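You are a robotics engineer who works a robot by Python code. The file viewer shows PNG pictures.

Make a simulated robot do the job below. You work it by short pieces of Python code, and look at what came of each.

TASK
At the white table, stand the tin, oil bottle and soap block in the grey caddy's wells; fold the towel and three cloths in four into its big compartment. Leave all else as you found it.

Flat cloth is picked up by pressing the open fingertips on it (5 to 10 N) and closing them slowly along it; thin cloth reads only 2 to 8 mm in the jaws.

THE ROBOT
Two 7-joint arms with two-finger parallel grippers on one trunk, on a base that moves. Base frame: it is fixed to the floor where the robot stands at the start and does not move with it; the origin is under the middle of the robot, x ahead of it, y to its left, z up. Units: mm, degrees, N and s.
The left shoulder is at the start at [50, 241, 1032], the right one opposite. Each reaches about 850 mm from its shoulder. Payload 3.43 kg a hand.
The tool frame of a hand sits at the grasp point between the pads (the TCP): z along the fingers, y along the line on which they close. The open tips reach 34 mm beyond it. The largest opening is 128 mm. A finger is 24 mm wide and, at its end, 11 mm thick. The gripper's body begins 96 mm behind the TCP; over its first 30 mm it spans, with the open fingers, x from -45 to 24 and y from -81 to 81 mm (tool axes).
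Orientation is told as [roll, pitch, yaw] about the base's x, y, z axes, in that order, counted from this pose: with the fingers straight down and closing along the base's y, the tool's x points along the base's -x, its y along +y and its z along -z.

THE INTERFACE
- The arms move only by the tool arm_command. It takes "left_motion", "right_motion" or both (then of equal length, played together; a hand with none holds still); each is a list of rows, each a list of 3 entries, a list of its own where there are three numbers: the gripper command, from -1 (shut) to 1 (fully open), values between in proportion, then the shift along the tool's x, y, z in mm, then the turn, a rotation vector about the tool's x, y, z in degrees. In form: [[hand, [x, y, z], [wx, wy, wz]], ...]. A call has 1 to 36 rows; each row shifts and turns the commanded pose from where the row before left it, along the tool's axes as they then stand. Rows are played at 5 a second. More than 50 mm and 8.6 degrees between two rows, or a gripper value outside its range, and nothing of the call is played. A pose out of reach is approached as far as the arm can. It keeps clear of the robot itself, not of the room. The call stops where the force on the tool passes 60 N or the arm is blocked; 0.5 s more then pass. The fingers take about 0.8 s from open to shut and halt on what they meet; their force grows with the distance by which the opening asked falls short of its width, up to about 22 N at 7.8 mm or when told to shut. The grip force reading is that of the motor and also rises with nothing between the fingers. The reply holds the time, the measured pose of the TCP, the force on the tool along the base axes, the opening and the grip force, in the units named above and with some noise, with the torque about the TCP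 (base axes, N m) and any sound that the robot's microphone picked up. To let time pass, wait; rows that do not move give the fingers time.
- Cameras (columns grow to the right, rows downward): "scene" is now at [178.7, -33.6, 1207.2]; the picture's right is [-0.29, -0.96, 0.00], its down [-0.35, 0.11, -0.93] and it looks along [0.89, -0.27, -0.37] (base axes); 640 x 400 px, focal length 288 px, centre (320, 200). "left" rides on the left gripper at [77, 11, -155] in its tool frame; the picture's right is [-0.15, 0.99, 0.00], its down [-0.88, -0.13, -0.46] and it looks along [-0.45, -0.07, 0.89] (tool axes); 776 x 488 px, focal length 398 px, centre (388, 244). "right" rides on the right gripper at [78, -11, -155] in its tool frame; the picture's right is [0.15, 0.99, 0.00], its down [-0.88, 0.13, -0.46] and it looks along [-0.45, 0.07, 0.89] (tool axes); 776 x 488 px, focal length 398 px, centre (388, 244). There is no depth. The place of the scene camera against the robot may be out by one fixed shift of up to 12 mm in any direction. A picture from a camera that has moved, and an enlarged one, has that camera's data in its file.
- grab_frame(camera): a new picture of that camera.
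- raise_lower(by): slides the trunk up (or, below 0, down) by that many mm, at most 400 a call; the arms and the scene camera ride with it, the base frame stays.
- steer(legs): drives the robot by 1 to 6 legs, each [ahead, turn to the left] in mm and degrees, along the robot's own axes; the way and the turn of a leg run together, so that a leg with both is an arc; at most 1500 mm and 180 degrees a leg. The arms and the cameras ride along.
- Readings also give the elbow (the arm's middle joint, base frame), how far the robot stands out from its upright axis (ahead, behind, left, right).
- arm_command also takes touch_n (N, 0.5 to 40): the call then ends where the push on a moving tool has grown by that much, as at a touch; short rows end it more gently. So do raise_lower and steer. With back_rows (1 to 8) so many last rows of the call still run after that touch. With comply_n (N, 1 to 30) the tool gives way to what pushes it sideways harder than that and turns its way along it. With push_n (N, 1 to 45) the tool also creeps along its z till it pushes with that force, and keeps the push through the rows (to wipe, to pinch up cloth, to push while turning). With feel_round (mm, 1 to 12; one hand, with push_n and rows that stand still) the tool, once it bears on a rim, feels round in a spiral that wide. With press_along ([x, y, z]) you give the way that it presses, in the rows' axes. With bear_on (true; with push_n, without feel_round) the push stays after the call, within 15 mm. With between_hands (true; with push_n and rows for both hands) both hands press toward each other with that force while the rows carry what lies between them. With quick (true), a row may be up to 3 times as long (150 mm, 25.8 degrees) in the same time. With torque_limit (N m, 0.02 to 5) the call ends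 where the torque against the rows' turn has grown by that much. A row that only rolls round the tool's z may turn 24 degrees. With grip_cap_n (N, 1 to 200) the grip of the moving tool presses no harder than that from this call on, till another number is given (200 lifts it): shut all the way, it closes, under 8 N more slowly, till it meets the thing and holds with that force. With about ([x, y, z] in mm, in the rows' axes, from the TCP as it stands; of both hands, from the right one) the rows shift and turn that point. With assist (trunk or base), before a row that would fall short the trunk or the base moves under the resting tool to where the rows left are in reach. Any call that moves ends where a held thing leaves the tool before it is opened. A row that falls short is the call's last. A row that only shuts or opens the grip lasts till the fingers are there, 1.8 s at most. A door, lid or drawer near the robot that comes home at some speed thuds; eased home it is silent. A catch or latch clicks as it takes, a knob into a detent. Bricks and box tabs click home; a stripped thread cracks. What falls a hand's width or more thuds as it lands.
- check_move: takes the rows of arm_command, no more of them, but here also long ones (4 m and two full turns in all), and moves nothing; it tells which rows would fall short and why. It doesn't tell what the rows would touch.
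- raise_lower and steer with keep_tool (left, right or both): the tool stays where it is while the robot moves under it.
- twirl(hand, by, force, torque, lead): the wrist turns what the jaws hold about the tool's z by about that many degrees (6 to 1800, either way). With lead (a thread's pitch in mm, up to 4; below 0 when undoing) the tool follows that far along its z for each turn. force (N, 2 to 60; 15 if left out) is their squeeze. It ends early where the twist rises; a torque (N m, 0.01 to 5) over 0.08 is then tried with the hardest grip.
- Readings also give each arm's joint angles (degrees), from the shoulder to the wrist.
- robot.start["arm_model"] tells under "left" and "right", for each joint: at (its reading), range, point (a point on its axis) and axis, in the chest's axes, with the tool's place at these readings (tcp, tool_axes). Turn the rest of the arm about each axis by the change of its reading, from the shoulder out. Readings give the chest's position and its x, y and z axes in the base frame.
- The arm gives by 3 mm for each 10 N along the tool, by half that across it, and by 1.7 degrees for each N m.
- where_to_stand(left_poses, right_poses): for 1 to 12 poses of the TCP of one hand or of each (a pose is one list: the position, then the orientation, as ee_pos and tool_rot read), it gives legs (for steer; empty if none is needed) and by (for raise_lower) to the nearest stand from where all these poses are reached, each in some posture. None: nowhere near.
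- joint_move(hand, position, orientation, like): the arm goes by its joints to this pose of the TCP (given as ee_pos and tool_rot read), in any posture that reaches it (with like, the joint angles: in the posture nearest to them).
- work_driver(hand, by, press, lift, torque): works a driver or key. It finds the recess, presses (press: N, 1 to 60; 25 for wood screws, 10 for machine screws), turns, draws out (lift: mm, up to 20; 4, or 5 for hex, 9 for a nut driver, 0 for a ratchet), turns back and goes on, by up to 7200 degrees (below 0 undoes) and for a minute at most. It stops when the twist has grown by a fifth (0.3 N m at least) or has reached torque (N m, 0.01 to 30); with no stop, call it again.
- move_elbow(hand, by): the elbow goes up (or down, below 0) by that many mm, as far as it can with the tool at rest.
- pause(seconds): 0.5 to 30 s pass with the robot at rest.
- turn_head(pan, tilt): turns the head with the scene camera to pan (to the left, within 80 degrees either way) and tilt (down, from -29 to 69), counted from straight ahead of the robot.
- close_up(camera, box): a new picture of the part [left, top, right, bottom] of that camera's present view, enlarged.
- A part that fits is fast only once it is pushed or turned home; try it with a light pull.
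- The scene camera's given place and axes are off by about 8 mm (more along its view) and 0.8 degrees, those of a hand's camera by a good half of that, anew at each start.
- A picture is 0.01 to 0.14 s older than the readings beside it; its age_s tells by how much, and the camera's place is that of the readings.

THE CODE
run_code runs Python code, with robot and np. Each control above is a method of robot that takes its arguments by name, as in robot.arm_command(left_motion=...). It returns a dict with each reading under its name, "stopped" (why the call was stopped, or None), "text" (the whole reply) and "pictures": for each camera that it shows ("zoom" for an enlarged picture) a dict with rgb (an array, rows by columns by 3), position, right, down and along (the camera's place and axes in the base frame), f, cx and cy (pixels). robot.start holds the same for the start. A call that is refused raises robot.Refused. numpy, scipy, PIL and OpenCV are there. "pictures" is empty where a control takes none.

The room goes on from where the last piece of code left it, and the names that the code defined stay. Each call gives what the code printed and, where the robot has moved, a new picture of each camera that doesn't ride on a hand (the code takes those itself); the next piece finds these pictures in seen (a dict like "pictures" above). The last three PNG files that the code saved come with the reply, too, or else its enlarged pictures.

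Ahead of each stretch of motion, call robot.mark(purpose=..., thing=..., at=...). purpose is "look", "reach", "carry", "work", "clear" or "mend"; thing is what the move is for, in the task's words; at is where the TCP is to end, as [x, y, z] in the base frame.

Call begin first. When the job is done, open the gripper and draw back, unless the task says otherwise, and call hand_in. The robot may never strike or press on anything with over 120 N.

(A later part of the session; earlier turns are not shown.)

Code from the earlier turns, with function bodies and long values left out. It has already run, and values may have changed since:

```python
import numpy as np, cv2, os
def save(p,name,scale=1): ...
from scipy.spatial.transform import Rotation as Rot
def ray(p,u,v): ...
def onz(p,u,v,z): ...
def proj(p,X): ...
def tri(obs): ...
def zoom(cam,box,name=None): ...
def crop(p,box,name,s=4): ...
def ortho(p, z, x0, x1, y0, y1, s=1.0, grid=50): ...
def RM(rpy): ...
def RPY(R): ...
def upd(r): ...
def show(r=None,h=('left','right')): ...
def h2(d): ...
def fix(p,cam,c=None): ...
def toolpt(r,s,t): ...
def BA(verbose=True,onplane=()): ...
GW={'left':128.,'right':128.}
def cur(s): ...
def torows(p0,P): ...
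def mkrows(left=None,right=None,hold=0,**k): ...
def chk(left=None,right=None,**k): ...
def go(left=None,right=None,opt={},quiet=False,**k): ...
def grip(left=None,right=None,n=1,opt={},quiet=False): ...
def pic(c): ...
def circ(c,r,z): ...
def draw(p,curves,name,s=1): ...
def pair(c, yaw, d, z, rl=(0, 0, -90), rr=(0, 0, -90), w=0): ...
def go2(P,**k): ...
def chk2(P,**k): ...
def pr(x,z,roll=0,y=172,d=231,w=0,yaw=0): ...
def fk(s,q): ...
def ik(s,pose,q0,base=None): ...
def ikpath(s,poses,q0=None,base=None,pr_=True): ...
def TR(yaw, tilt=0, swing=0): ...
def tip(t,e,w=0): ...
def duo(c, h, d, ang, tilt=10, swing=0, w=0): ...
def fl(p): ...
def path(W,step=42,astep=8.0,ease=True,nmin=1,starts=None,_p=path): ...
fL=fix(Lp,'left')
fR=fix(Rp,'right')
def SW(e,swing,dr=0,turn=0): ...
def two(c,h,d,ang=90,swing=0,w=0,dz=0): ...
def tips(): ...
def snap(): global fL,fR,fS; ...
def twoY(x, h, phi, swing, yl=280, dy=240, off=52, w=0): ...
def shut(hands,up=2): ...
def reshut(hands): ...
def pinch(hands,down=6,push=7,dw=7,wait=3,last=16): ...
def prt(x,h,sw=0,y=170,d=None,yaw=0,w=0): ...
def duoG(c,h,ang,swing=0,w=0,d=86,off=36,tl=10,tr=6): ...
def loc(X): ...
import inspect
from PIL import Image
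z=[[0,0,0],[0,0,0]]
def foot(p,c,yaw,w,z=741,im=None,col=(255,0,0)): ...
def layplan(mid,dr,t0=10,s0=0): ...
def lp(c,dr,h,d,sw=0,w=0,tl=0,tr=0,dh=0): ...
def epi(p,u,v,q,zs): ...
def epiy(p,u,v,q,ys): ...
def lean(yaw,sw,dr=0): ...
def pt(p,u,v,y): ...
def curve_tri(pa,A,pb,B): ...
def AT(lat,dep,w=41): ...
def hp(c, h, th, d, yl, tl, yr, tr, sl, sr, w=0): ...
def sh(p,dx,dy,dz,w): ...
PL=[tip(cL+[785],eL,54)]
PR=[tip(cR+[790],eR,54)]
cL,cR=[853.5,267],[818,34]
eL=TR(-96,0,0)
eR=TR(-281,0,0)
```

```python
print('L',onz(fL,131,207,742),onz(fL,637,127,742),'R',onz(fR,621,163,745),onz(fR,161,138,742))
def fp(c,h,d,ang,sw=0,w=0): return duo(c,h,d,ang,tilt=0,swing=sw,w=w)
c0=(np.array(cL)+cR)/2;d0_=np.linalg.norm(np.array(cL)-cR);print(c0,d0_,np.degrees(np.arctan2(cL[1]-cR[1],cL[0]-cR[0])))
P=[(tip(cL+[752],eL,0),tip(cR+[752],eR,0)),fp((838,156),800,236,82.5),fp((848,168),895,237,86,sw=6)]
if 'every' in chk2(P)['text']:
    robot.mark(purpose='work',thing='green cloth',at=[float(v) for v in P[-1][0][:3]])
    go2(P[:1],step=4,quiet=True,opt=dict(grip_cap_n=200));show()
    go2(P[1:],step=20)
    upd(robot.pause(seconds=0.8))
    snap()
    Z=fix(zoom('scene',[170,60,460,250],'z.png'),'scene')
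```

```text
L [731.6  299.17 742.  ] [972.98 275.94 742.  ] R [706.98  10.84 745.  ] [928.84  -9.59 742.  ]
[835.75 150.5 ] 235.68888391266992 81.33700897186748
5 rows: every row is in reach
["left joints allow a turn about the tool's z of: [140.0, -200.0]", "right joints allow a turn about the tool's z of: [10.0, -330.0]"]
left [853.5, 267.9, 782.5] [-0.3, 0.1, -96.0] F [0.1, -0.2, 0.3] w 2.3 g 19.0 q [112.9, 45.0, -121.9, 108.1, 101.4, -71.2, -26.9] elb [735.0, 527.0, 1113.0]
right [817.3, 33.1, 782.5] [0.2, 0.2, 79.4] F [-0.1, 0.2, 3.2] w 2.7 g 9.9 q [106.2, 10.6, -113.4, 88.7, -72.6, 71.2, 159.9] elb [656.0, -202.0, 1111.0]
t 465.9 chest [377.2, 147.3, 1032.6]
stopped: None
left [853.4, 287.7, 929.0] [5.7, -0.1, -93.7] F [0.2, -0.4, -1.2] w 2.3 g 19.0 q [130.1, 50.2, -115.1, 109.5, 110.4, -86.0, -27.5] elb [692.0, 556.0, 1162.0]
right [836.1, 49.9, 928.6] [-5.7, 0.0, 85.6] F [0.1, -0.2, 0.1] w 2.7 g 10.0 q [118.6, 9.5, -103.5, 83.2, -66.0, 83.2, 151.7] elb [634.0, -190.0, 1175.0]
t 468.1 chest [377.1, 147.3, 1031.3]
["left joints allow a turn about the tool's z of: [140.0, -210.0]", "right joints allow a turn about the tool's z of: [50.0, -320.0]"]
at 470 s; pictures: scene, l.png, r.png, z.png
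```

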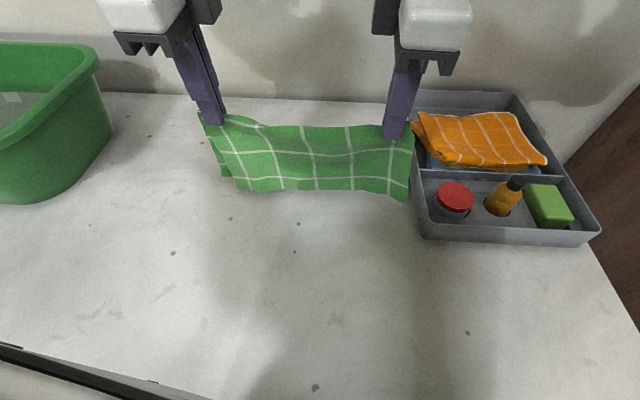

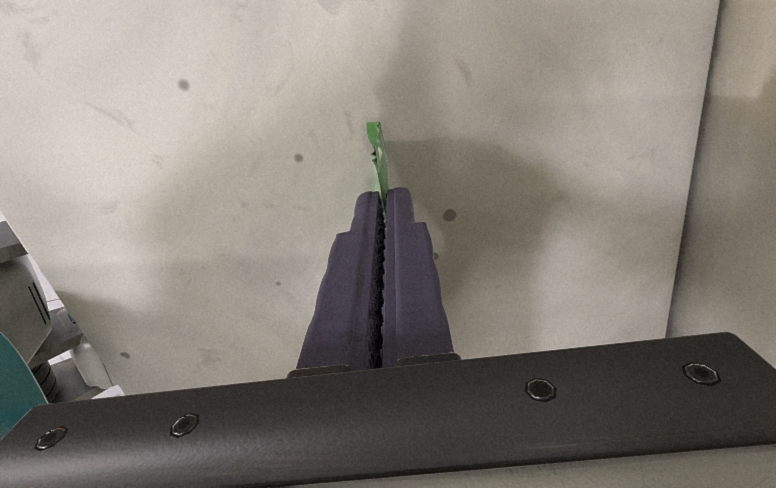

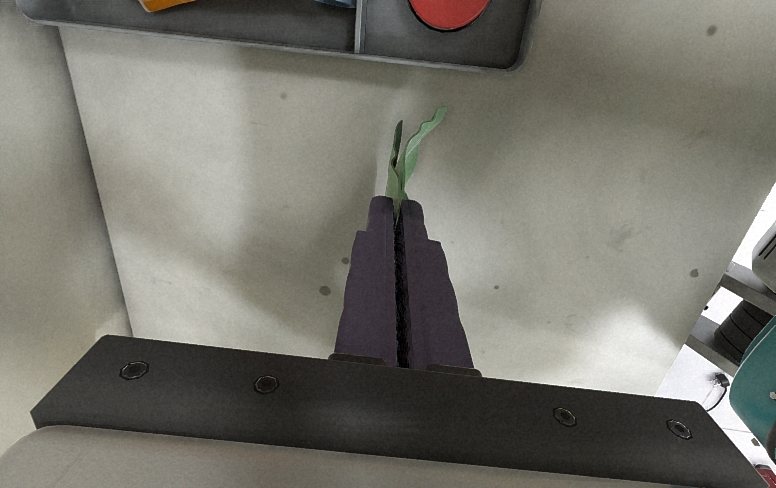

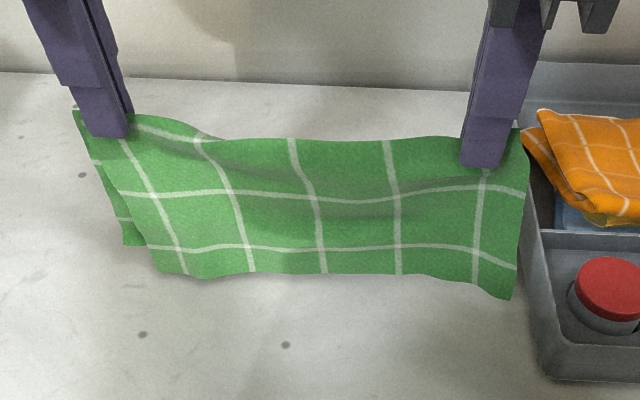

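```python
ZL=fix(zoom('left',[310,105,450,200],'zl.png'),'left')
ZR=fix(zoom('right',[335,90,495,200],'zr.png'),'right')
print('nearR',tri([(Z,511,300),(fR,445,107)]))
for q in[(367,122),(380,122),(372,152)]: print(q,tri([(Z,148,272),(fL,*q)]),tri([(Z,123,245),(fL,*q)]))
```

```text
nearR (array([814.36,   7.22, 779.58]), [1.7, 1.7])
(367, 122) (array([858.92, 302.81, 740.57]), [2.7, 2.7]) (array([857.11, 311.41, 778.46]), [0.0, 0.0])
(380, 122) (array([867.21, 302.57, 733.92]), [1.3, 1.3]) (array([864.34, 311.32, 773.41]), [3.6, 3.6])
(372, 152) (array([851.75, 289.31, 757.58]), [6.3, 6.3]) (array([850.65, 299.08, 792.72]), [8.0, 8.0])
at 470 s; pictures: zl.png, zr.png
```

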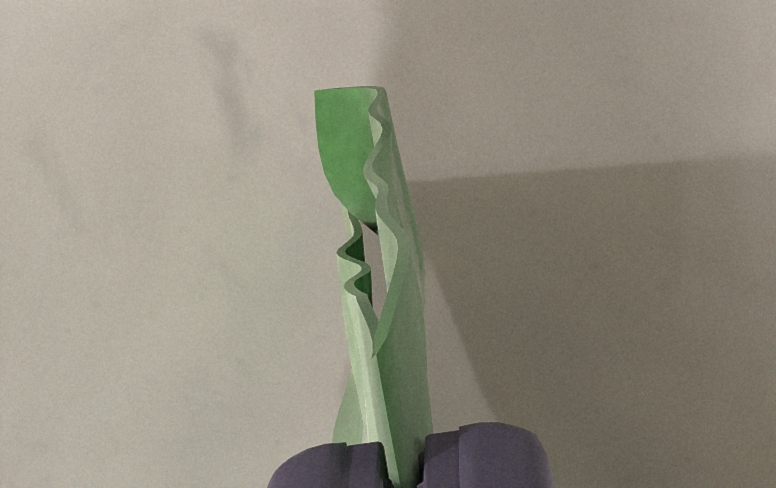

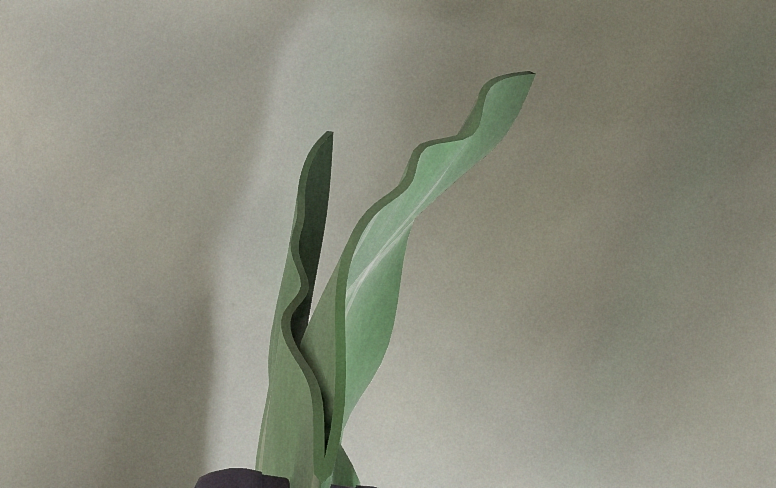

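```python
D=240
LAY=[fp((866,168),882,D,86,12),fp((858,168),864,D,86,15),fp((820,168),840,D,86,14),fp((768,168),797,D,86,12),fp((730,168),749,D,86,9)]
REL=[fp((727,168),751,D,86,8,32),fp((726,168),790,D,86,6,36)]
if 'every' in chk2(LAY+REL,step=20)['text']:
    robot.mark(purpose='work',thing='green cloth',at=[float(v) for v in LAY[-1][0][:3]])
    go2(LAY,step=18)
    snap()
    Image.fromarray(ortho(fS,742,680,920,-20,340,2.5,50)).save('o.png')
```

```text
14 rows: every row is in reach
stopped: None
left [732.3, 287.3, 782.6] [9.3, 0.1, -94.0] F [2.1, 0.0, 0.3] w 2.3 g 19.4 q [119.5, 54.9, -125.9, 143.0, 81.6, -70.9, 4.4] elb [700.0, 573.0, 1116.0]
right [717.6, 48.9, 783.5] [-9.3, 0.1, 86.1] F [-0.1, -1.1, 5.8] w 2.7 g 10.2 q [139.2, -4.7, -136.6, 119.7, -61.8, 32.4, 172.6] elb [589.0, -107.0, 1255.0]
t 472.9 chest [377.2, 147.3, 1031.9]
["left joints allow a turn about the tool's z of: [170.0, -170.0]", "right joints allow a turn about the tool's z of: [20.0, -350.0]"]
at 473 s; pictures: scene, l.png, r.png, o.png
```

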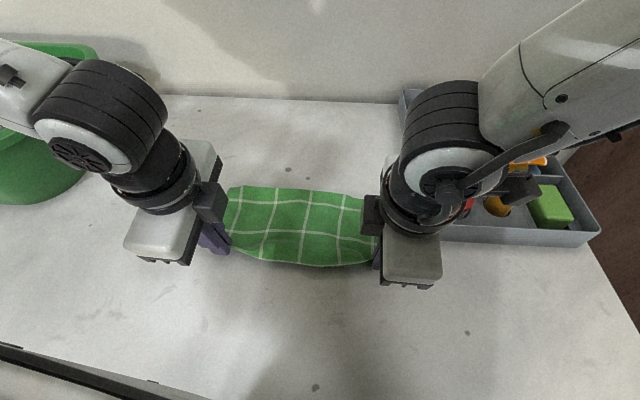

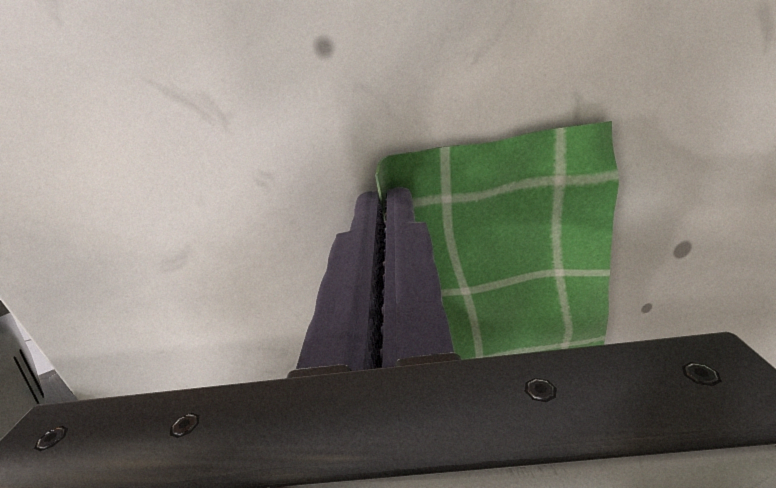

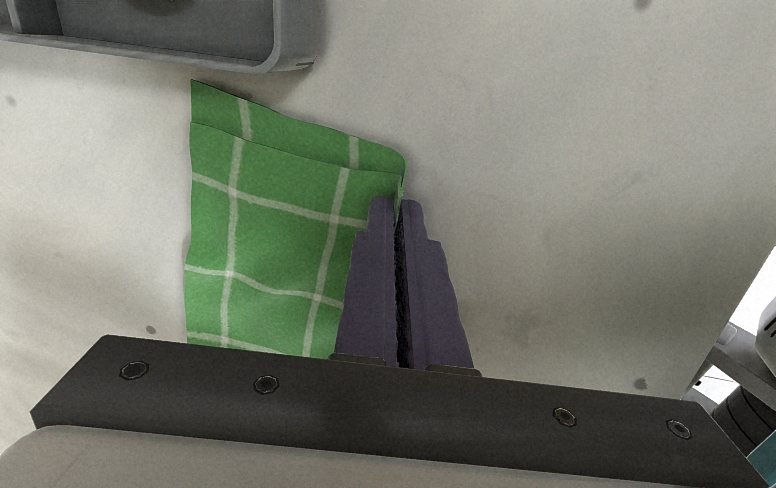

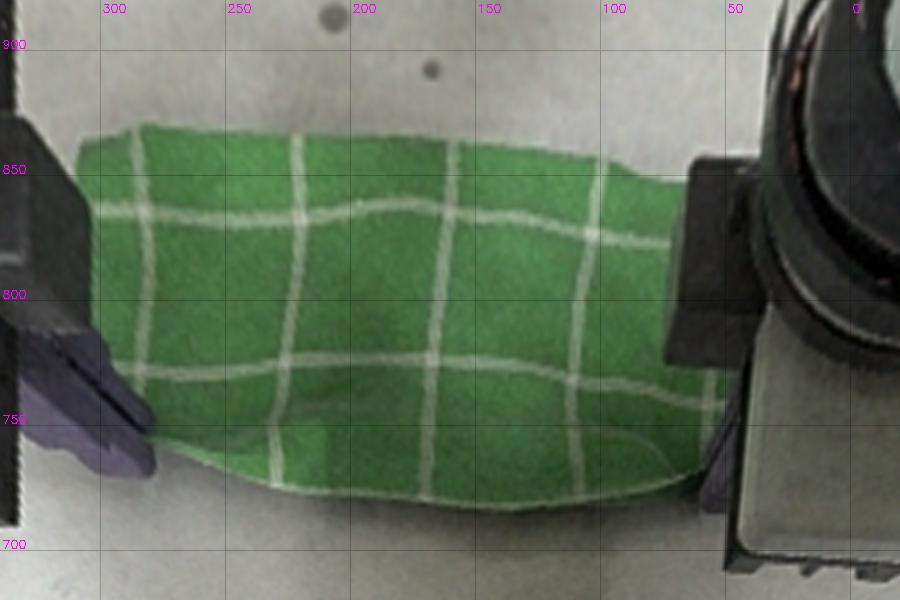

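```python
def du(c,h,d,ang,tl=14,tr=6,swing=0,w=0):
    v=np.array([np.cos(np.radians(ang)),np.sin(np.radians(ang))])*d/2
    return tip([c[0]+v[0],c[1]+v[1],h],TR(ang-180,tl,swing),w),tip([c[0]-v[0],c[1]-v[1],h],TR(ang-360,tr,-swing),w)
P=[fp((726,168),792,D,86,6,36),du((770,165),812,190,125,7,3,3,46),du((787,160),795,104,175,14,6,0,54)]
r=chk2(REL[:1]+P+[du((787,160),742,96,175,14,6,0,54)],step=30)
if 'every' in r['text']:
    robot.mark(purpose='reach',thing='green cloth',at=[737,165,776])
    go2(REL[:1],nmin=3,quiet=True)
    go2(P,step=30)
    snap()
    Image.fromarray(np.vstack([ortho(fR,743,800,900,20,300,3.5,20),ortho(fL,743,690,790,20,300,3.5,20)])).save('o.png')
```

```text
16 rows: every row is in reach
["left joints allow a turn about the tool's z of: [170.0, -170.0]", "right joints allow a turn about the tool's z of: [20.0, -350.0]"]
stopped: None
left [726.8, 165.8, 827.6] [-0.1, -13.9, -5.0] F [2.0, -0.5, 1.7] w 53.0 g 0.0 q [126.3, 24.4, -117.6, 133.3, 94.0, -65.1, 110.2] elb [736.0, 429.0, 1196.0]
right [842.6, 154.1, 828.8] [-0.3, -6.2, 175.1] F [-0.3, -0.4, 2.6] w 53.8 g 0.0 q [107.1, -13.6, -111.6, 57.2, -56.2, 82.0, 56.3] elb [673.0, -72.0, 1113.0]
t 477.3 chest [377.3, 147.3, 1032.0]
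["left joints allow a turn about the tool's z of: [280.0, -60.0]", "right joints allow a turn about the tool's z of: [80.0, -230.0]"]
at 477 s; pictures: scene, l.png, r.png, o.png
```

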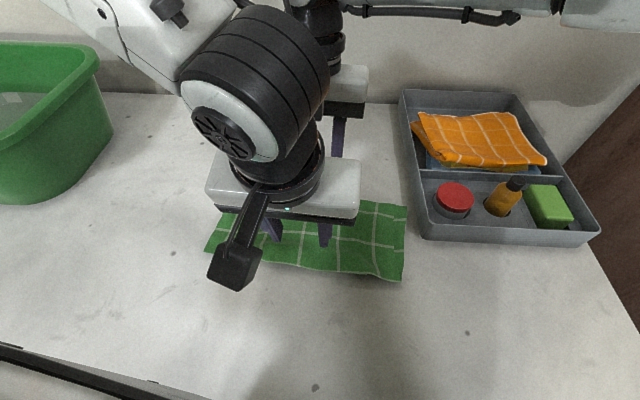

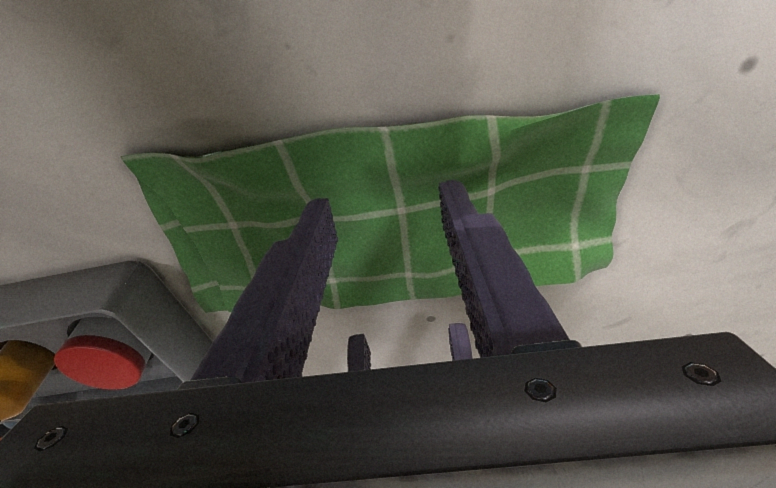

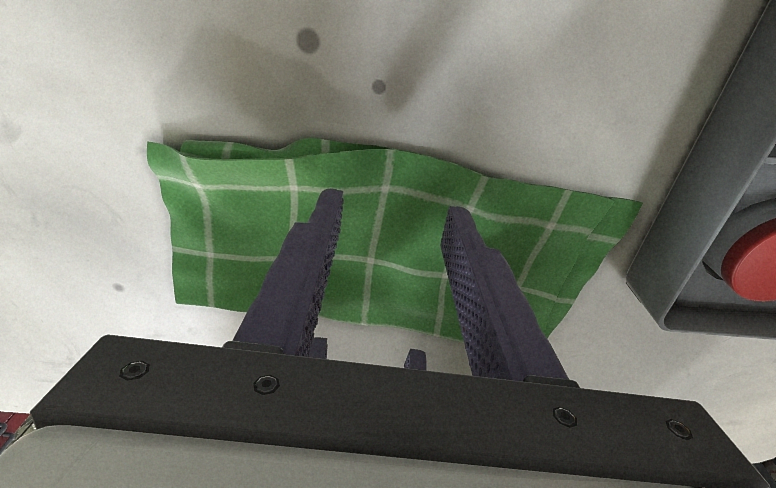

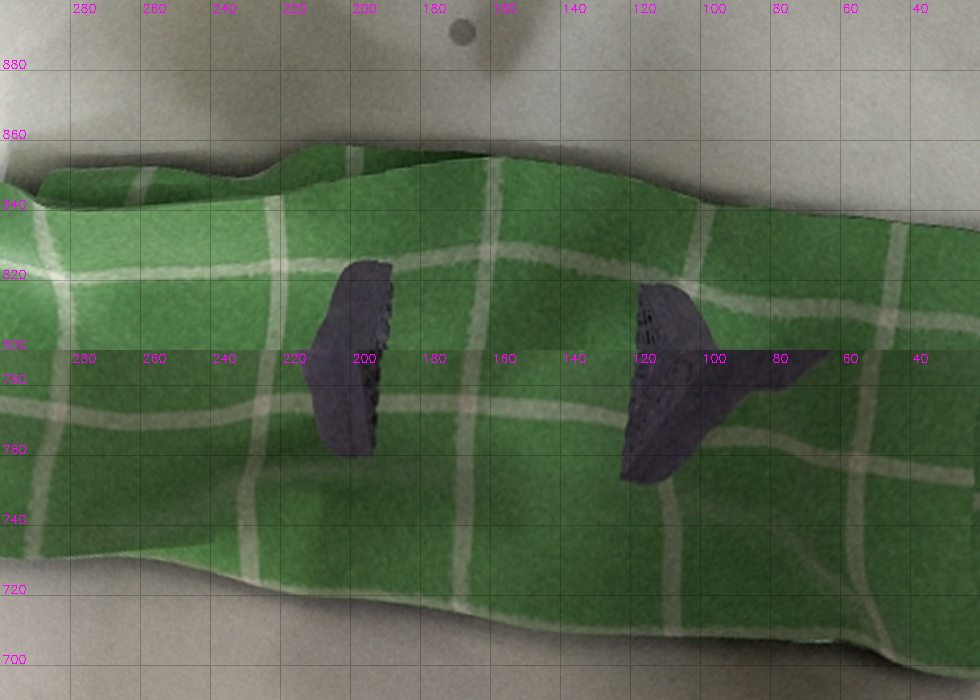

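```python
cc=(781,159.8);an=173.7;D=91
Q=du(cc,750,D,an,15,6,0,54)
if 'every' in chk2([du(cc,770,D+3,an,15,6,0,54),Q,du(cc,741,D,an,15,6,0,54)])['text']:
    robot.mark(purpose='work',thing='green cloth',at=[float(v) for v in Q[0][:3]])
    go2([Q],step=18,quiet=True)
    pinch(['left','right'],push=8,dw=5,last=13)
    snap()
```

```text
3 rows: every row is in reach
["left joints allow a turn about the tool's z of: [290.0, -60.0]", "right joints allow a turn about the tool's z of: [80.0, -230.0]"]
stopped: None
left [729.9, 164.3, 778.0] [-0.5, -15.1, -6.4] F [0.4, 0.6, 11.0] w 12.9 g 2.1 q [119.5, 21.7, -122.9, 133.6, 81.1, -62.1, 116.1] elb [755.0, 412.0, 1167.0]
right [829.1, 154.9, 777.9] [-0.1, -5.6, 173.5] F [-1.1, 0.5, 7.7] w 13.7 g 3.4 q [103.6, -12.7, -114.7, 63.0, -59.3, 75.1, 61.4] elb [677.0, -78.0, 1094.0]
t 481.8 chest [376.5, 147.3, 1032.0]
stopped: None
left [730.2, 164.1, 778.3] [-0.3, -15.4, -6.5] F [2.6, -0.9, 8.6] w 8.2 g 9.6 q [119.5, 21.4, -122.8, 133.6, 81.0, -62.3, 116.4] elb [755.0, 410.0, 1168.0]
right [829.5, 155.0, 777.9] [0.0, -6.1, 173.3] F [-0.9, 0.6, 8.3] w 11.7 g 22.2 q [103.3, -13.0, -114.7, 62.2, -59.0, 75.7, 61.0] elb [678.0, -77.0, 1093.0]
t 487.0 chest [376.6, 147.2, 1032.0]
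at 489 s; pictures: scene, l.png, r.png
```

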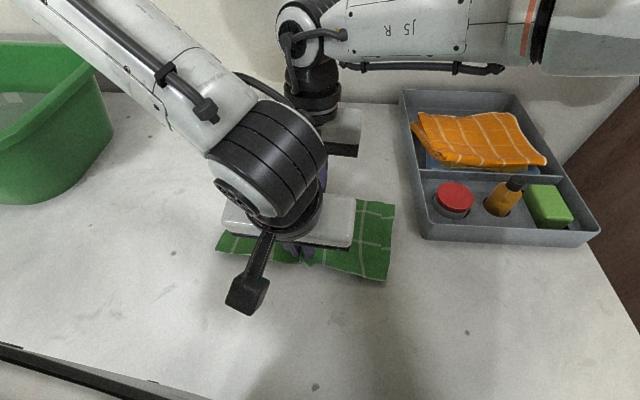

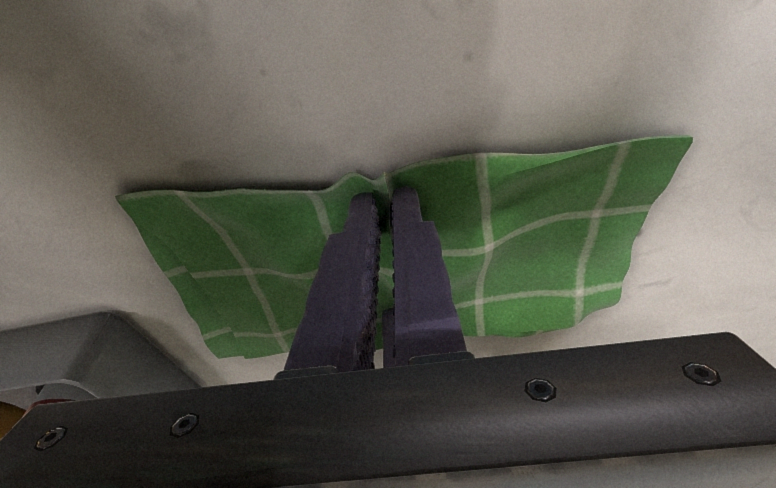

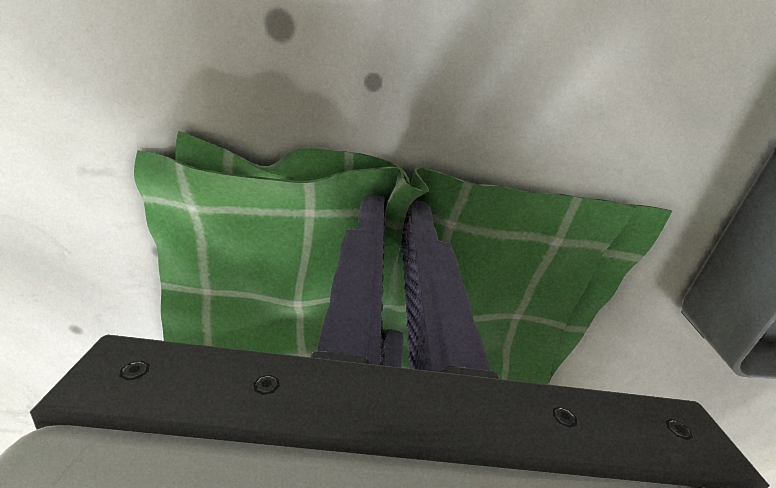

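```python
rows=[[-1,[0,0,-2],[0,0,0]],[-1,[0,0,-2],[0,0,0]],[-1]+z,[-1]+z]
r=robot.arm_command(left_motion=rows,right_motion=rows,grip_cap_n=200);upd(r);show(r)
snap()
ZR=fix(zoom('right',[330,140,470,250],'zr.png'),'right')
ZL=fix(zoom('left',[310,140,450,250],'zl.png'),'left')
Z=fix(zoom('scene',[255,225,365,290],'z.png'),'scene')
```

```text
stopped: None
left [729.4, 165.0, 779.5] [0.0, -15.2, -6.5] F [1.7, 0.4, 1.9] w 6.2 g 6.0 q [119.8, 21.4, -122.6, 133.8, 81.7, -62.6, 116.2] elb [755.0, 410.0, 1169.0]
right [829.1, 155.0, 778.7] [0.0, -6.3, 173.4] F [-0.3, 0.2, 2.9] w 11.3 g 21.6 q [103.4, -12.9, -114.5, 62.2, -58.8, 75.9, 61.0] elb [678.0, -77.0, 1093.0]
t 489.7 chest [377.2, 147.3, 1031.9]
at 490 s; pictures: scene, zr.png, zl.png, z.png
```

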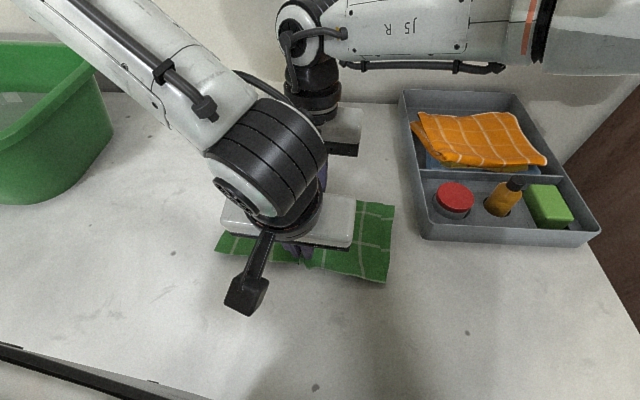

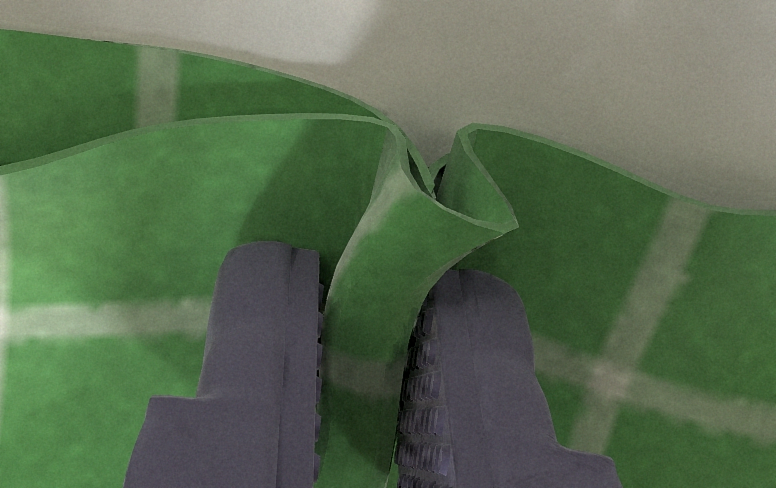

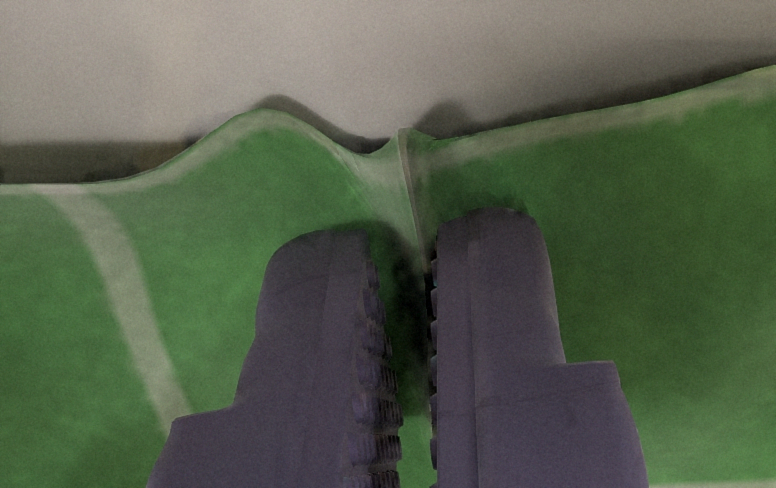

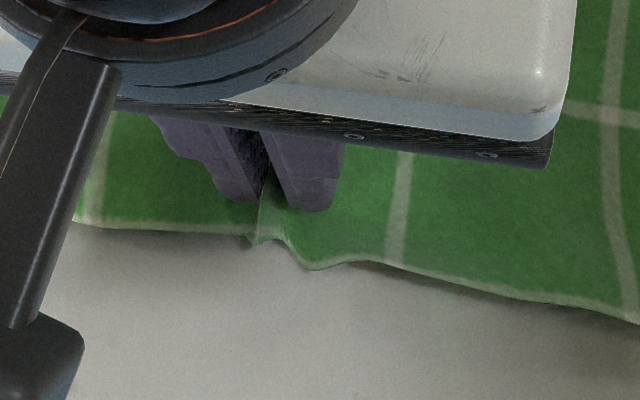

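```python
t=tips();print(t)
qL=tip([t['left'][0],t['left'][1],t['left'][2]],TR(an-180,15,0),11)
qR=tip([t['right'][0],t['right'][1]+2,t['right'][2]+2],TR(an-360,6,-13),16)
go(left=[qL],right=[qR],astep=5,quiet=True)
r=grip(0,0,n=3,opt=dict(grip_cap_n=200))
snap()
ZR=fix(zoom('right',[330,140,470,250],'zr.png'),'right')
```

```text
{'left': array([738.26, 163.99, 746.69]), 'right': array([825.39, 155.43, 744.91])}
["left joints allow a turn about the tool's z of: [290.0, -60.0]", "right joints allow a turn about the tool's z of: [130.0, -230.0]"]
stopped: None
left [728.3, 165.3, 778.9] [-0.3, -14.6, -6.1] F [0.5, 0.7, -0.6] w 3.1 g 5.1 q [119.5, 21.8, -122.5, 133.7, 82.1, -62.4, 116.0] elb [755.0, 412.0, 1168.0]
right [828.1, 149.2, 780.7] [-12.9, -5.3, 175.1] F [-0.2, 0.3, 4.1] w 11.3 g 21.0 q [102.3, -1.3, -111.5, 74.5, -60.0, 64.3, 59.3] elb [676.0, -140.0, 1091.0]
t 497.0 chest [377.1, 147.3, 1032.0]
at 497 s; pictures: scene, l.png, r.png, zr.png
```

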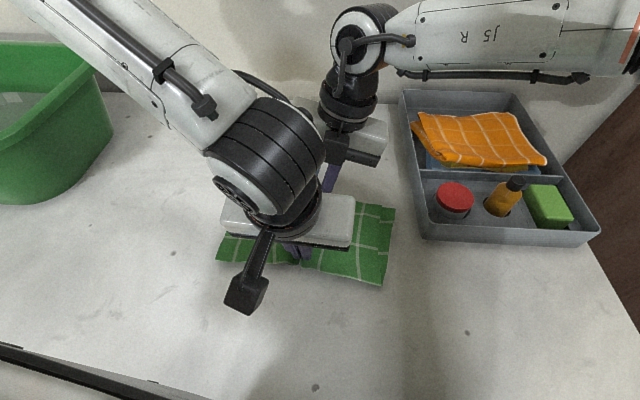

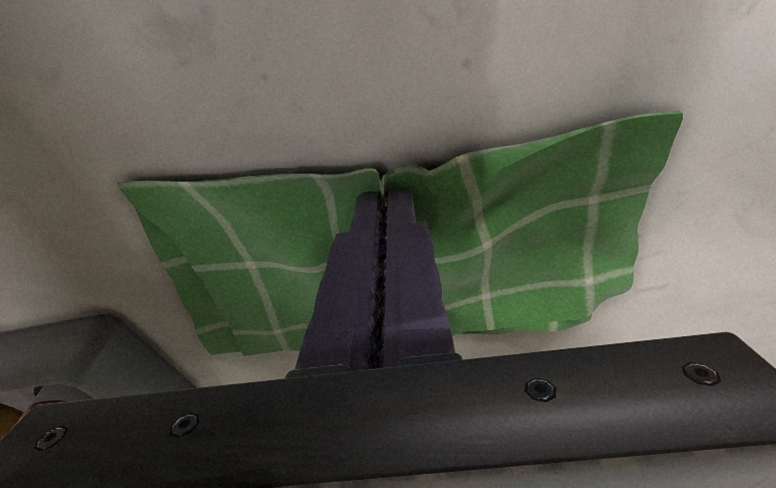

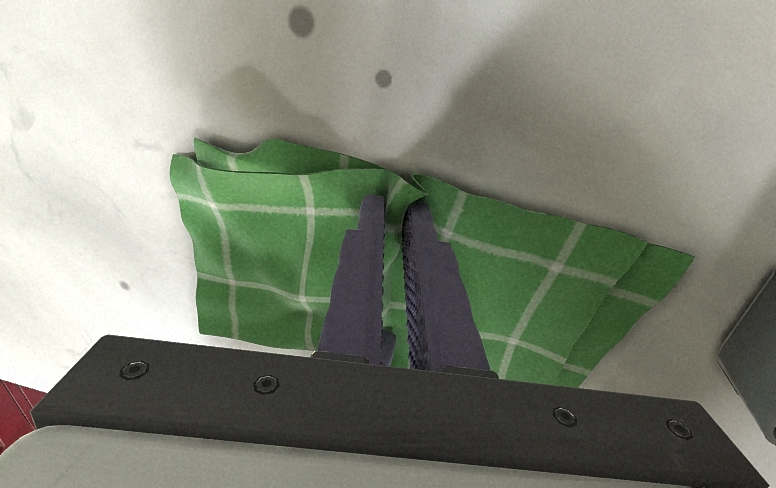

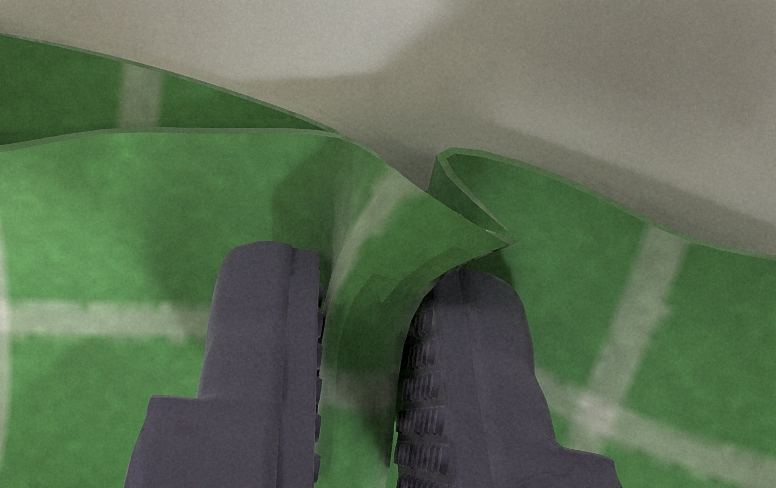

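```python
for n,q in dict(uR=(645,240),lR=(694,257),uL=(172,154),lL=(196,138),uline2R=(463,192),uline2L=(306,175),llineL=(345,155)).items(): print(n,onz(fR,*q,744).round())
print(tips())
Image.fromarray(ortho(fR,744,780,890,0,310,3.3,20)).save('o.png')
```

```text
uR [831.  36. 744.]
lR [826.  14. 744.]
uL [841. 290. 744.]
lL [852. 272. 744.]
uline2R [842. 124. 744.]
uline2L [839. 207. 744.]
llineL [853. 185. 744.]
{'left': array([736.8 , 164.21, 746.  ]), 'right': array([825.7 , 157.02, 747.7 ])}
at 497 s; pictures: o.png
```

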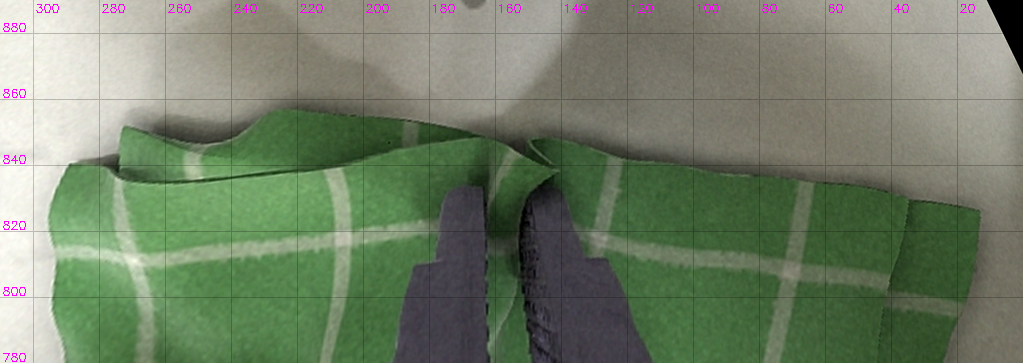

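```python
cc=(781.3,160.6);an=175.3;D=89
robot.mark(purpose='work',thing='green cloth',at=[728,164,815])
go2([du(cc,756,D,an,15,6,0),du(cc,782,D,an,15,6,0)],step=8,astep=5,opt=dict(grip_cap_n=200))
snap()
ZR=fix(zoom('right',[300,110,500,250],'zr.png'),'right')
```

```text
stopped: None
left [728.8, 165.2, 814.3] [0.3, -15.0, -4.7] F [0.5, -1.7, 0.3] w 3.1 g 4.6 q [123.7, 23.4, -118.1, 133.5, 89.8, -65.7, 113.3] elb [744.0, 422.0, 1186.0]
right [829.7, 156.4, 815.2] [-0.1, -6.1, 175.5] F [0.2, -1.7, -0.2] w 11.3 g 21.7 q [106.6, -12.5, -111.7, 61.9, -57.7, 79.7, 59.0] elb [674.0, -78.0, 1110.0]
t 499.1 chest [377.3, 147.3, 1032.0]
["left joints allow a turn about the tool's z of: [280.0, -60.0]", "right joints allow a turn about the tool's z of: [90.0, -230.0]"]
at 499 s; pictures: scene, l.png, r.png, zr.png
```

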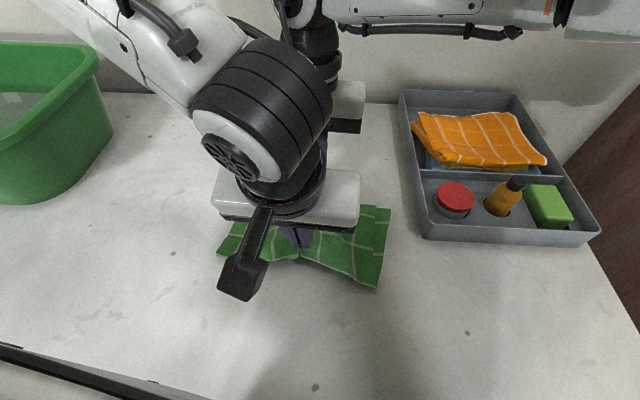

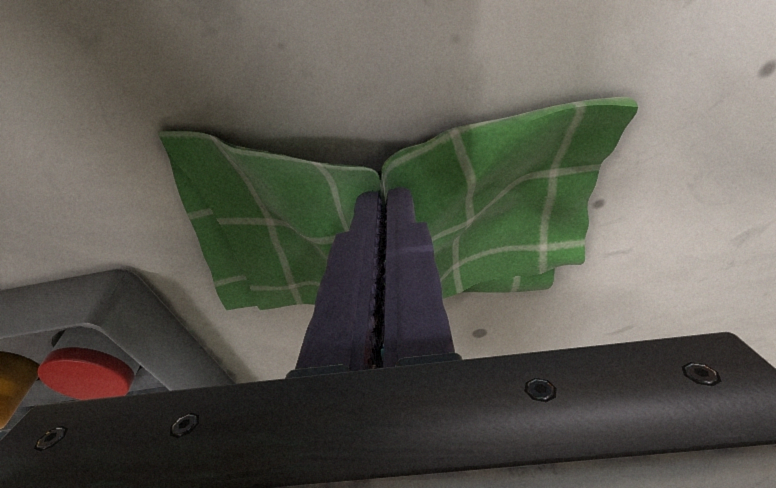

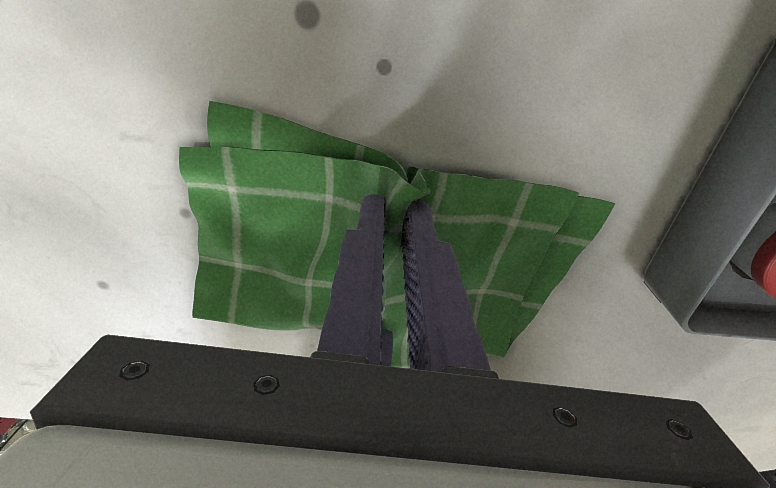

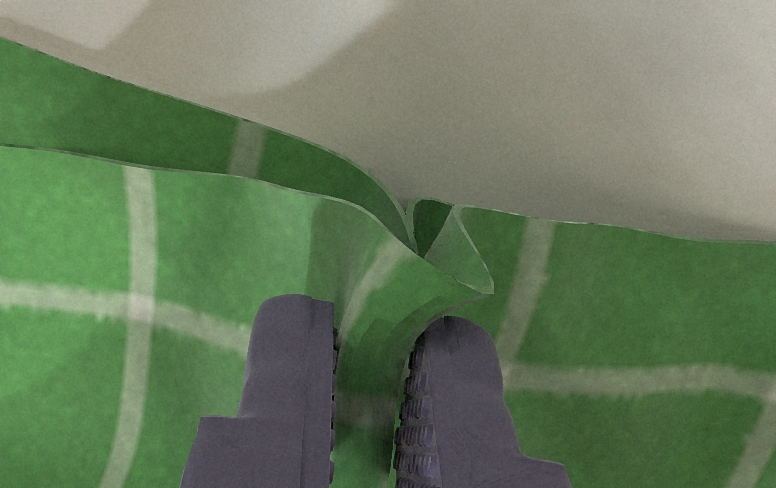

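```python
P=[du(cc,820,D,an,15,6,0),du((795,150),885,D,168,14,7,3)]
if 'every' in chk2(P)['text']:
    robot.mark(purpose='carry',thing='green cloth',at=[float(v) for v in P[-1][0][:3]])
    go2(P,step=14,astep=4)
    snap()
    ZR=fix(zoom('right',[290,80,510,250],'zr.png'),'right')
    ZL=fix(zoom('left',[280,80,500,250],'zl.png'),'left')
    Z=fix(zoom('scene',[220,120,400,260],'z.png'),'scene')
```

```text
4 rows: every row is in reach
stopped: None
left [742.5, 159.2, 918.2] [2.9, -14.1, -12.8] F [-0.7, 0.6, -1.0] w 2.7 g 5.3 q [132.9, 27.8, -107.6, 125.1, 109.6, -76.2, 90.2] elb [713.0, 450.0, 1220.0]
right [842.1, 138.4, 919.0] [-3.0, -6.9, 168.2] F [-0.6, -0.4, 0.9] w 11.3 g 21.1 q [114.6, -8.4, -105.5, 57.6, -51.9, 88.8, 61.4] elb [660.0, -97.0, 1153.0]
t 501.4 chest [377.3, 147.3, 1031.5]
["left joints allow a turn about the tool's z of: [260.0, -110.0]", "right joints allow a turn about the tool's z of: [120.0, -240.0]"]
at 503 s; pictures: scene, zr.png, zl.png, z.png
```

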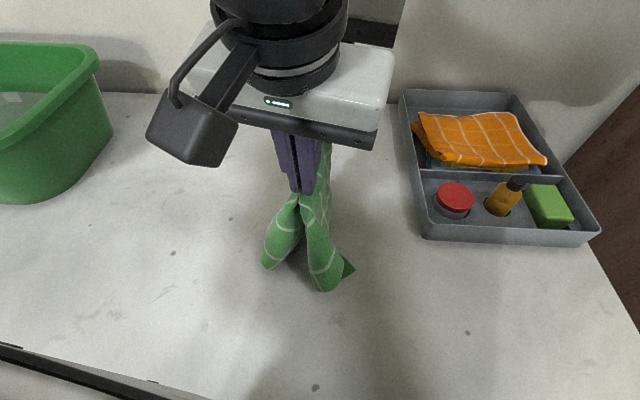

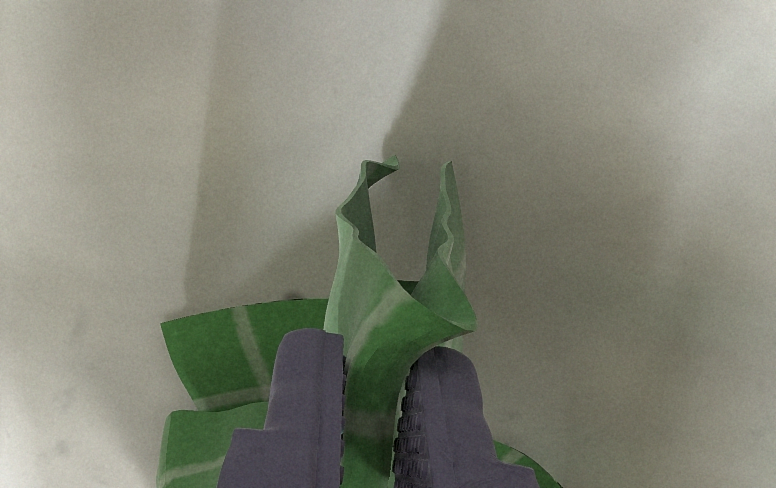

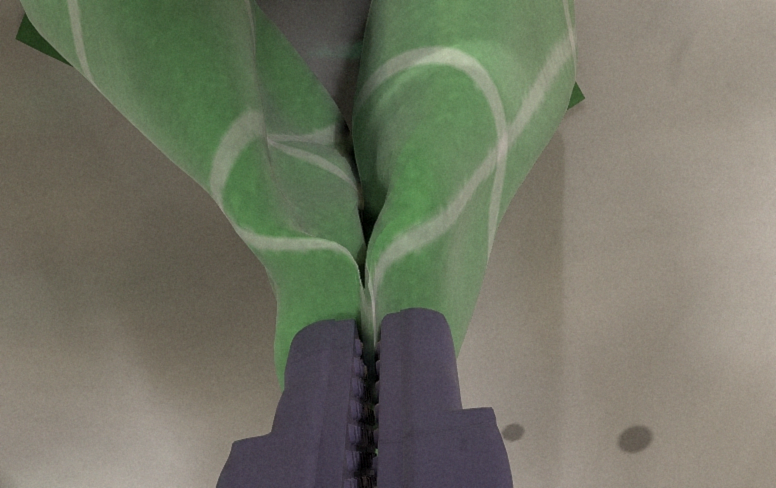

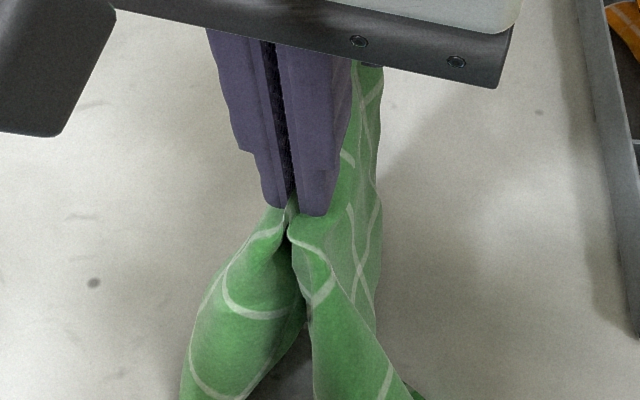

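```python
print('cornerL',onz(ZR,161,323,742),'edge',onz(ZR,300,298,742),onz(ZR,415,283,742),'line',onz(ZR,238,307,742),'side',onz(ZR,200,408,742))
print('cornerR',onz(fS,355,270,742), onz(ZL,16,38,742), onz(ZL,585,98,742))
save(fR,'r.png');save(fL,'l.png')
Z=fix(zoom('scene',[230,190,390,310],'z.png'),'scene')
```

```text
cornerL [782.01 220.78 742.  ] edge [789.6  175.12 742.  ] [793.72 138.99 742.  ] line [787.01 195.13 742.  ] side [750.21 212.43 742.  ]
cornerR [713.06  85.91 742.  ] [713.73  83.95 742.  ] [786.28 218.8  742.  ]
at 503 s; pictures: r.png, l.png, z.png
```

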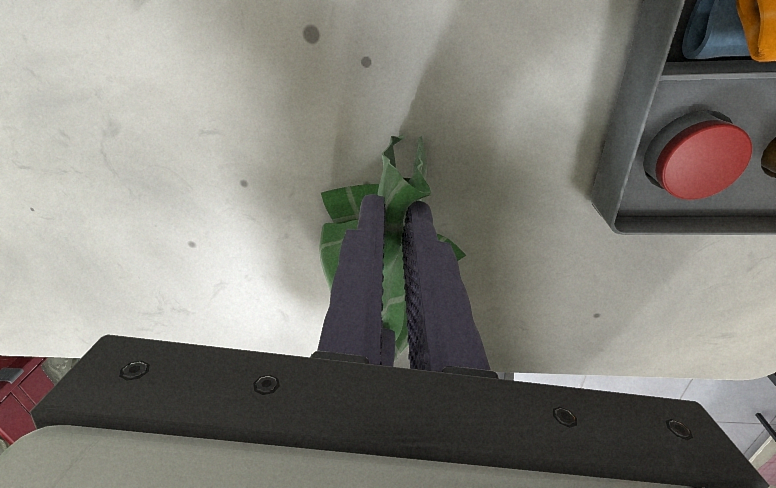

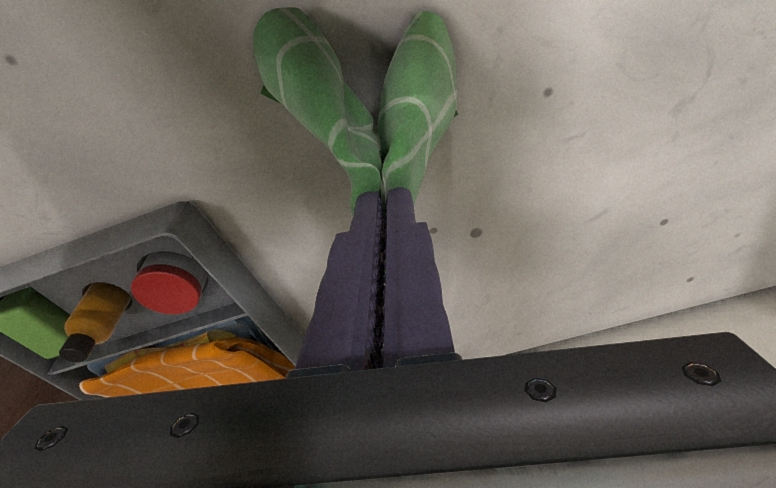

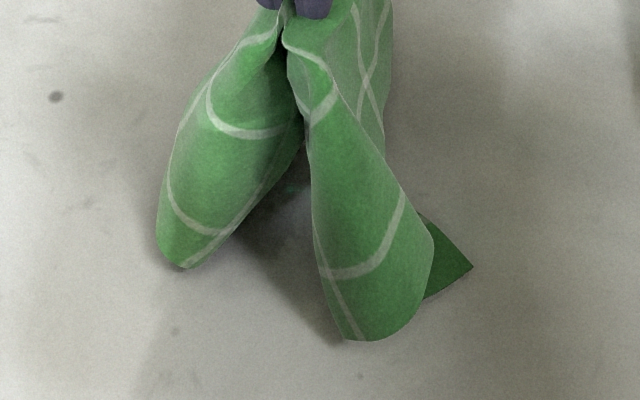

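```python
from scipy.spatial.transform import Slerp
def rowsR(W,step=25,astep=6.5,nmin=1):
    K={}
    for s,w in W.items():
        c=np.array(cur(s),float);c[6]=GW[s];K[s]=np.array([c]+[list(p) for p in w],float)
    n=len(list(K.values())[0]);seg=np.zeros(n-1)
    RR={s:Rot.from_matrix([RM(p[3:6]) for p in k]) for s,k in K.items()}
    for s,k in K.items():
        seg=np.maximum(seg,np.linalg.norm(np.diff(k[:,:3],axis=0),axis=1)/step)
        seg=np.maximum(seg,np.degrees((RR[s][:-1].inv()*RR[s][1:]).magnitude())/astep)
    seg=np.maximum(seg,1e-3);T=np.r_[0,np.cumsum(seg)];N=max(nmin,int(np.ceil(T[-1]))+(1 if T[-1]>2 else 0))
    wt=np.ones(N)
    if N>3: wt[0]=wt[-1]=0.5
    t=np.minimum(np.cumsum(wt)/wt.sum()*T[-1],T[-1]);out={}
    for s,k in K.items():
        e=Slerp(T,RR[s])(t).as_euler('xyz',degrees=True)
        Pp=np.c_[np.stack([np.interp(t,T,k[:,i]) for i in range(3)],1),e,np.interp(t,T,k[:,6])]
        out[s+'_motion']=torows(k[0],list(Pp))
    return out
def chkR(left=None,right=None,**k):
    rows=rowsR({s:w for s,w in(('left',left),('right',right)) if w is not None},**k)
    r=robot.check_move(**rows);print(len(list(rows.values())[0]),'rows:',r['text']);return 'every' in r['text']
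def goR(left=None,right=None,opt={},quiet=False,**k):
    W={s:w for s,w in(('left',left),('right',right)) if w is not None};rows=rowsR(W,**k)
    for i in range(0,len(list(rows.values())[0]),36):
        r=robot.arm_command(**{s:v[i:i+36] for s,v in rows.items()},**opt);upd(r)
        if r['stopped']: break
    for s in W: GW[s]=W[s][-1][6]
    if not quiet or r['stopped']: show(r,list(W))
    return r
def EU(R): return Rot.from_matrix(R).as_euler('xyz',degrees=True)
def vr(c,hd,phi,d=89,tl=10,tr=11,wl=0,wr=0):
    R=Rot.from_euler('z',hd,degrees=True).as_matrix()@Rot.from_euler('y',-phi,degrees=True).as_matrix();c=np.array(c,float)
    return tip(c-R[:,0]*d/2,EU(R@RM(TR(0,tl,0))),wl),tip(c+R[:,0]*d/2,EU(R@RM(TR(-180,tr,0))),wr)
import warnings;warnings.filterwarnings('ignore')
for c,hd in[((950,60,1070),-45),((970,50,1070),-35),((990,40,1070),-25),((990,110,1070),-12)]:
    P=[vr((820,135,960),-16,10,tl=13,tr=8),vr(((820+c[0])/2,(135+c[1])/2,1030),(hd-16)/2,50),vr(c,hd,92)]
    R_=Rot.from_euler('z',hd,degrees=True).as_matrix()
    low=tip(np.array(c)+[0,0,-165]-R_[:,0]*35,TR(hd,75,0),0)
    print(c,hd);chkR([p[0] for p in P]+[low],[p[1] for p in P]+[P[-1][1]],step=45,astep=8)
```

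```text
(950, 60, 1070) -45
Traceback (most recent call last):
  File "code188", line 40, in <module>
    print(c,hd);chkR([p[0] for p in P]+[low],[p[1] for p in P]+[P[-1][1]],step=45,astep=8)
                ~~~~^^^^^^^^^^^^^^^^^^^^^^^^^^^^^^^^^^^^^^^^^^^^^^^^^^^^^^^^^^^^^^^^^^^^^^
  File "code188", line 22, in chkR
    r=robot.check_move(**rows);print(len(list(rows.values())[0]),'rows:',r['text']);return 'every' in r['text']
Refused: the rows must be a list of 1 to 36 entries
at 503 s; pictures: none, as the robot has not moved
```

```python
R0=RM([0,0,0])
def EU(R): return Rot.from_matrix(R@R0.T).as_euler('xyz',degrees=True)
src=inspect.getsource(rowsR).replace("Rot.from_matrix([RM(p[3:6]) for p in k])","Rot.from_euler('xyz',k[:,3:6],degrees=True)");exec(src)
print(np.round(vr((795,150,885),-12,0,tl=14,tr=7),1),np.round(cur('left'),1),np.round(cur('right'),1))
for c,hd in[((950,60,1070),-45),((970,50,1070),-35),((990,40,1070),-25),((990,110,1070),-12)]:
    P=[vr((820,135,960),-16,10,tl=13,tr=8),vr(((820+c[0])/2,(135+c[1])/2,1030),(hd-16)/2,50),vr(c,hd,92)]
    R_=Rot.from_euler('z',hd,degrees=True).as_matrix()
    low=tip(np.array(c)+[0,0,-165]-R_[:,0]*35,TR(hd,75,0),0)
    print(c,hd);chkR([p[0] for p in P]+[low],[p[1] for p in P]+[P[-1][1]],step=45,astep=8)
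```

```text
[[743.4 161.  918.    0.  -14.  -12.    0. ]
 [842.6 139.9 918.7   0.   -7.  168.    0. ]] [742.5 159.2 918.2   2.9 -14.1 -12.8   0. ] [842.1 138.4 919.   -3.   -6.9 168.2   0. ]
(950, 60, 1070) -45
17 rows: right hand would fall short: row 11, 12, 13 (row 11: the arm would meet the robot's body; short by 8.0 mm and 7.0 degrees; no clear posture reaches the last pose from here; it does with the tool turned by [17.0, 13.0, 21.0] degrees about the base axes; with assist the robot looks for a place from which the rows are in reach)
(970, 50, 1070) -35
17 rows: every row is in reach
(990, 40, 1070) -25
17 rows: every row is in reach
(990, 110, 1070) -12
17 rows: every row is in reach
at 503 s; pictures: scene
```

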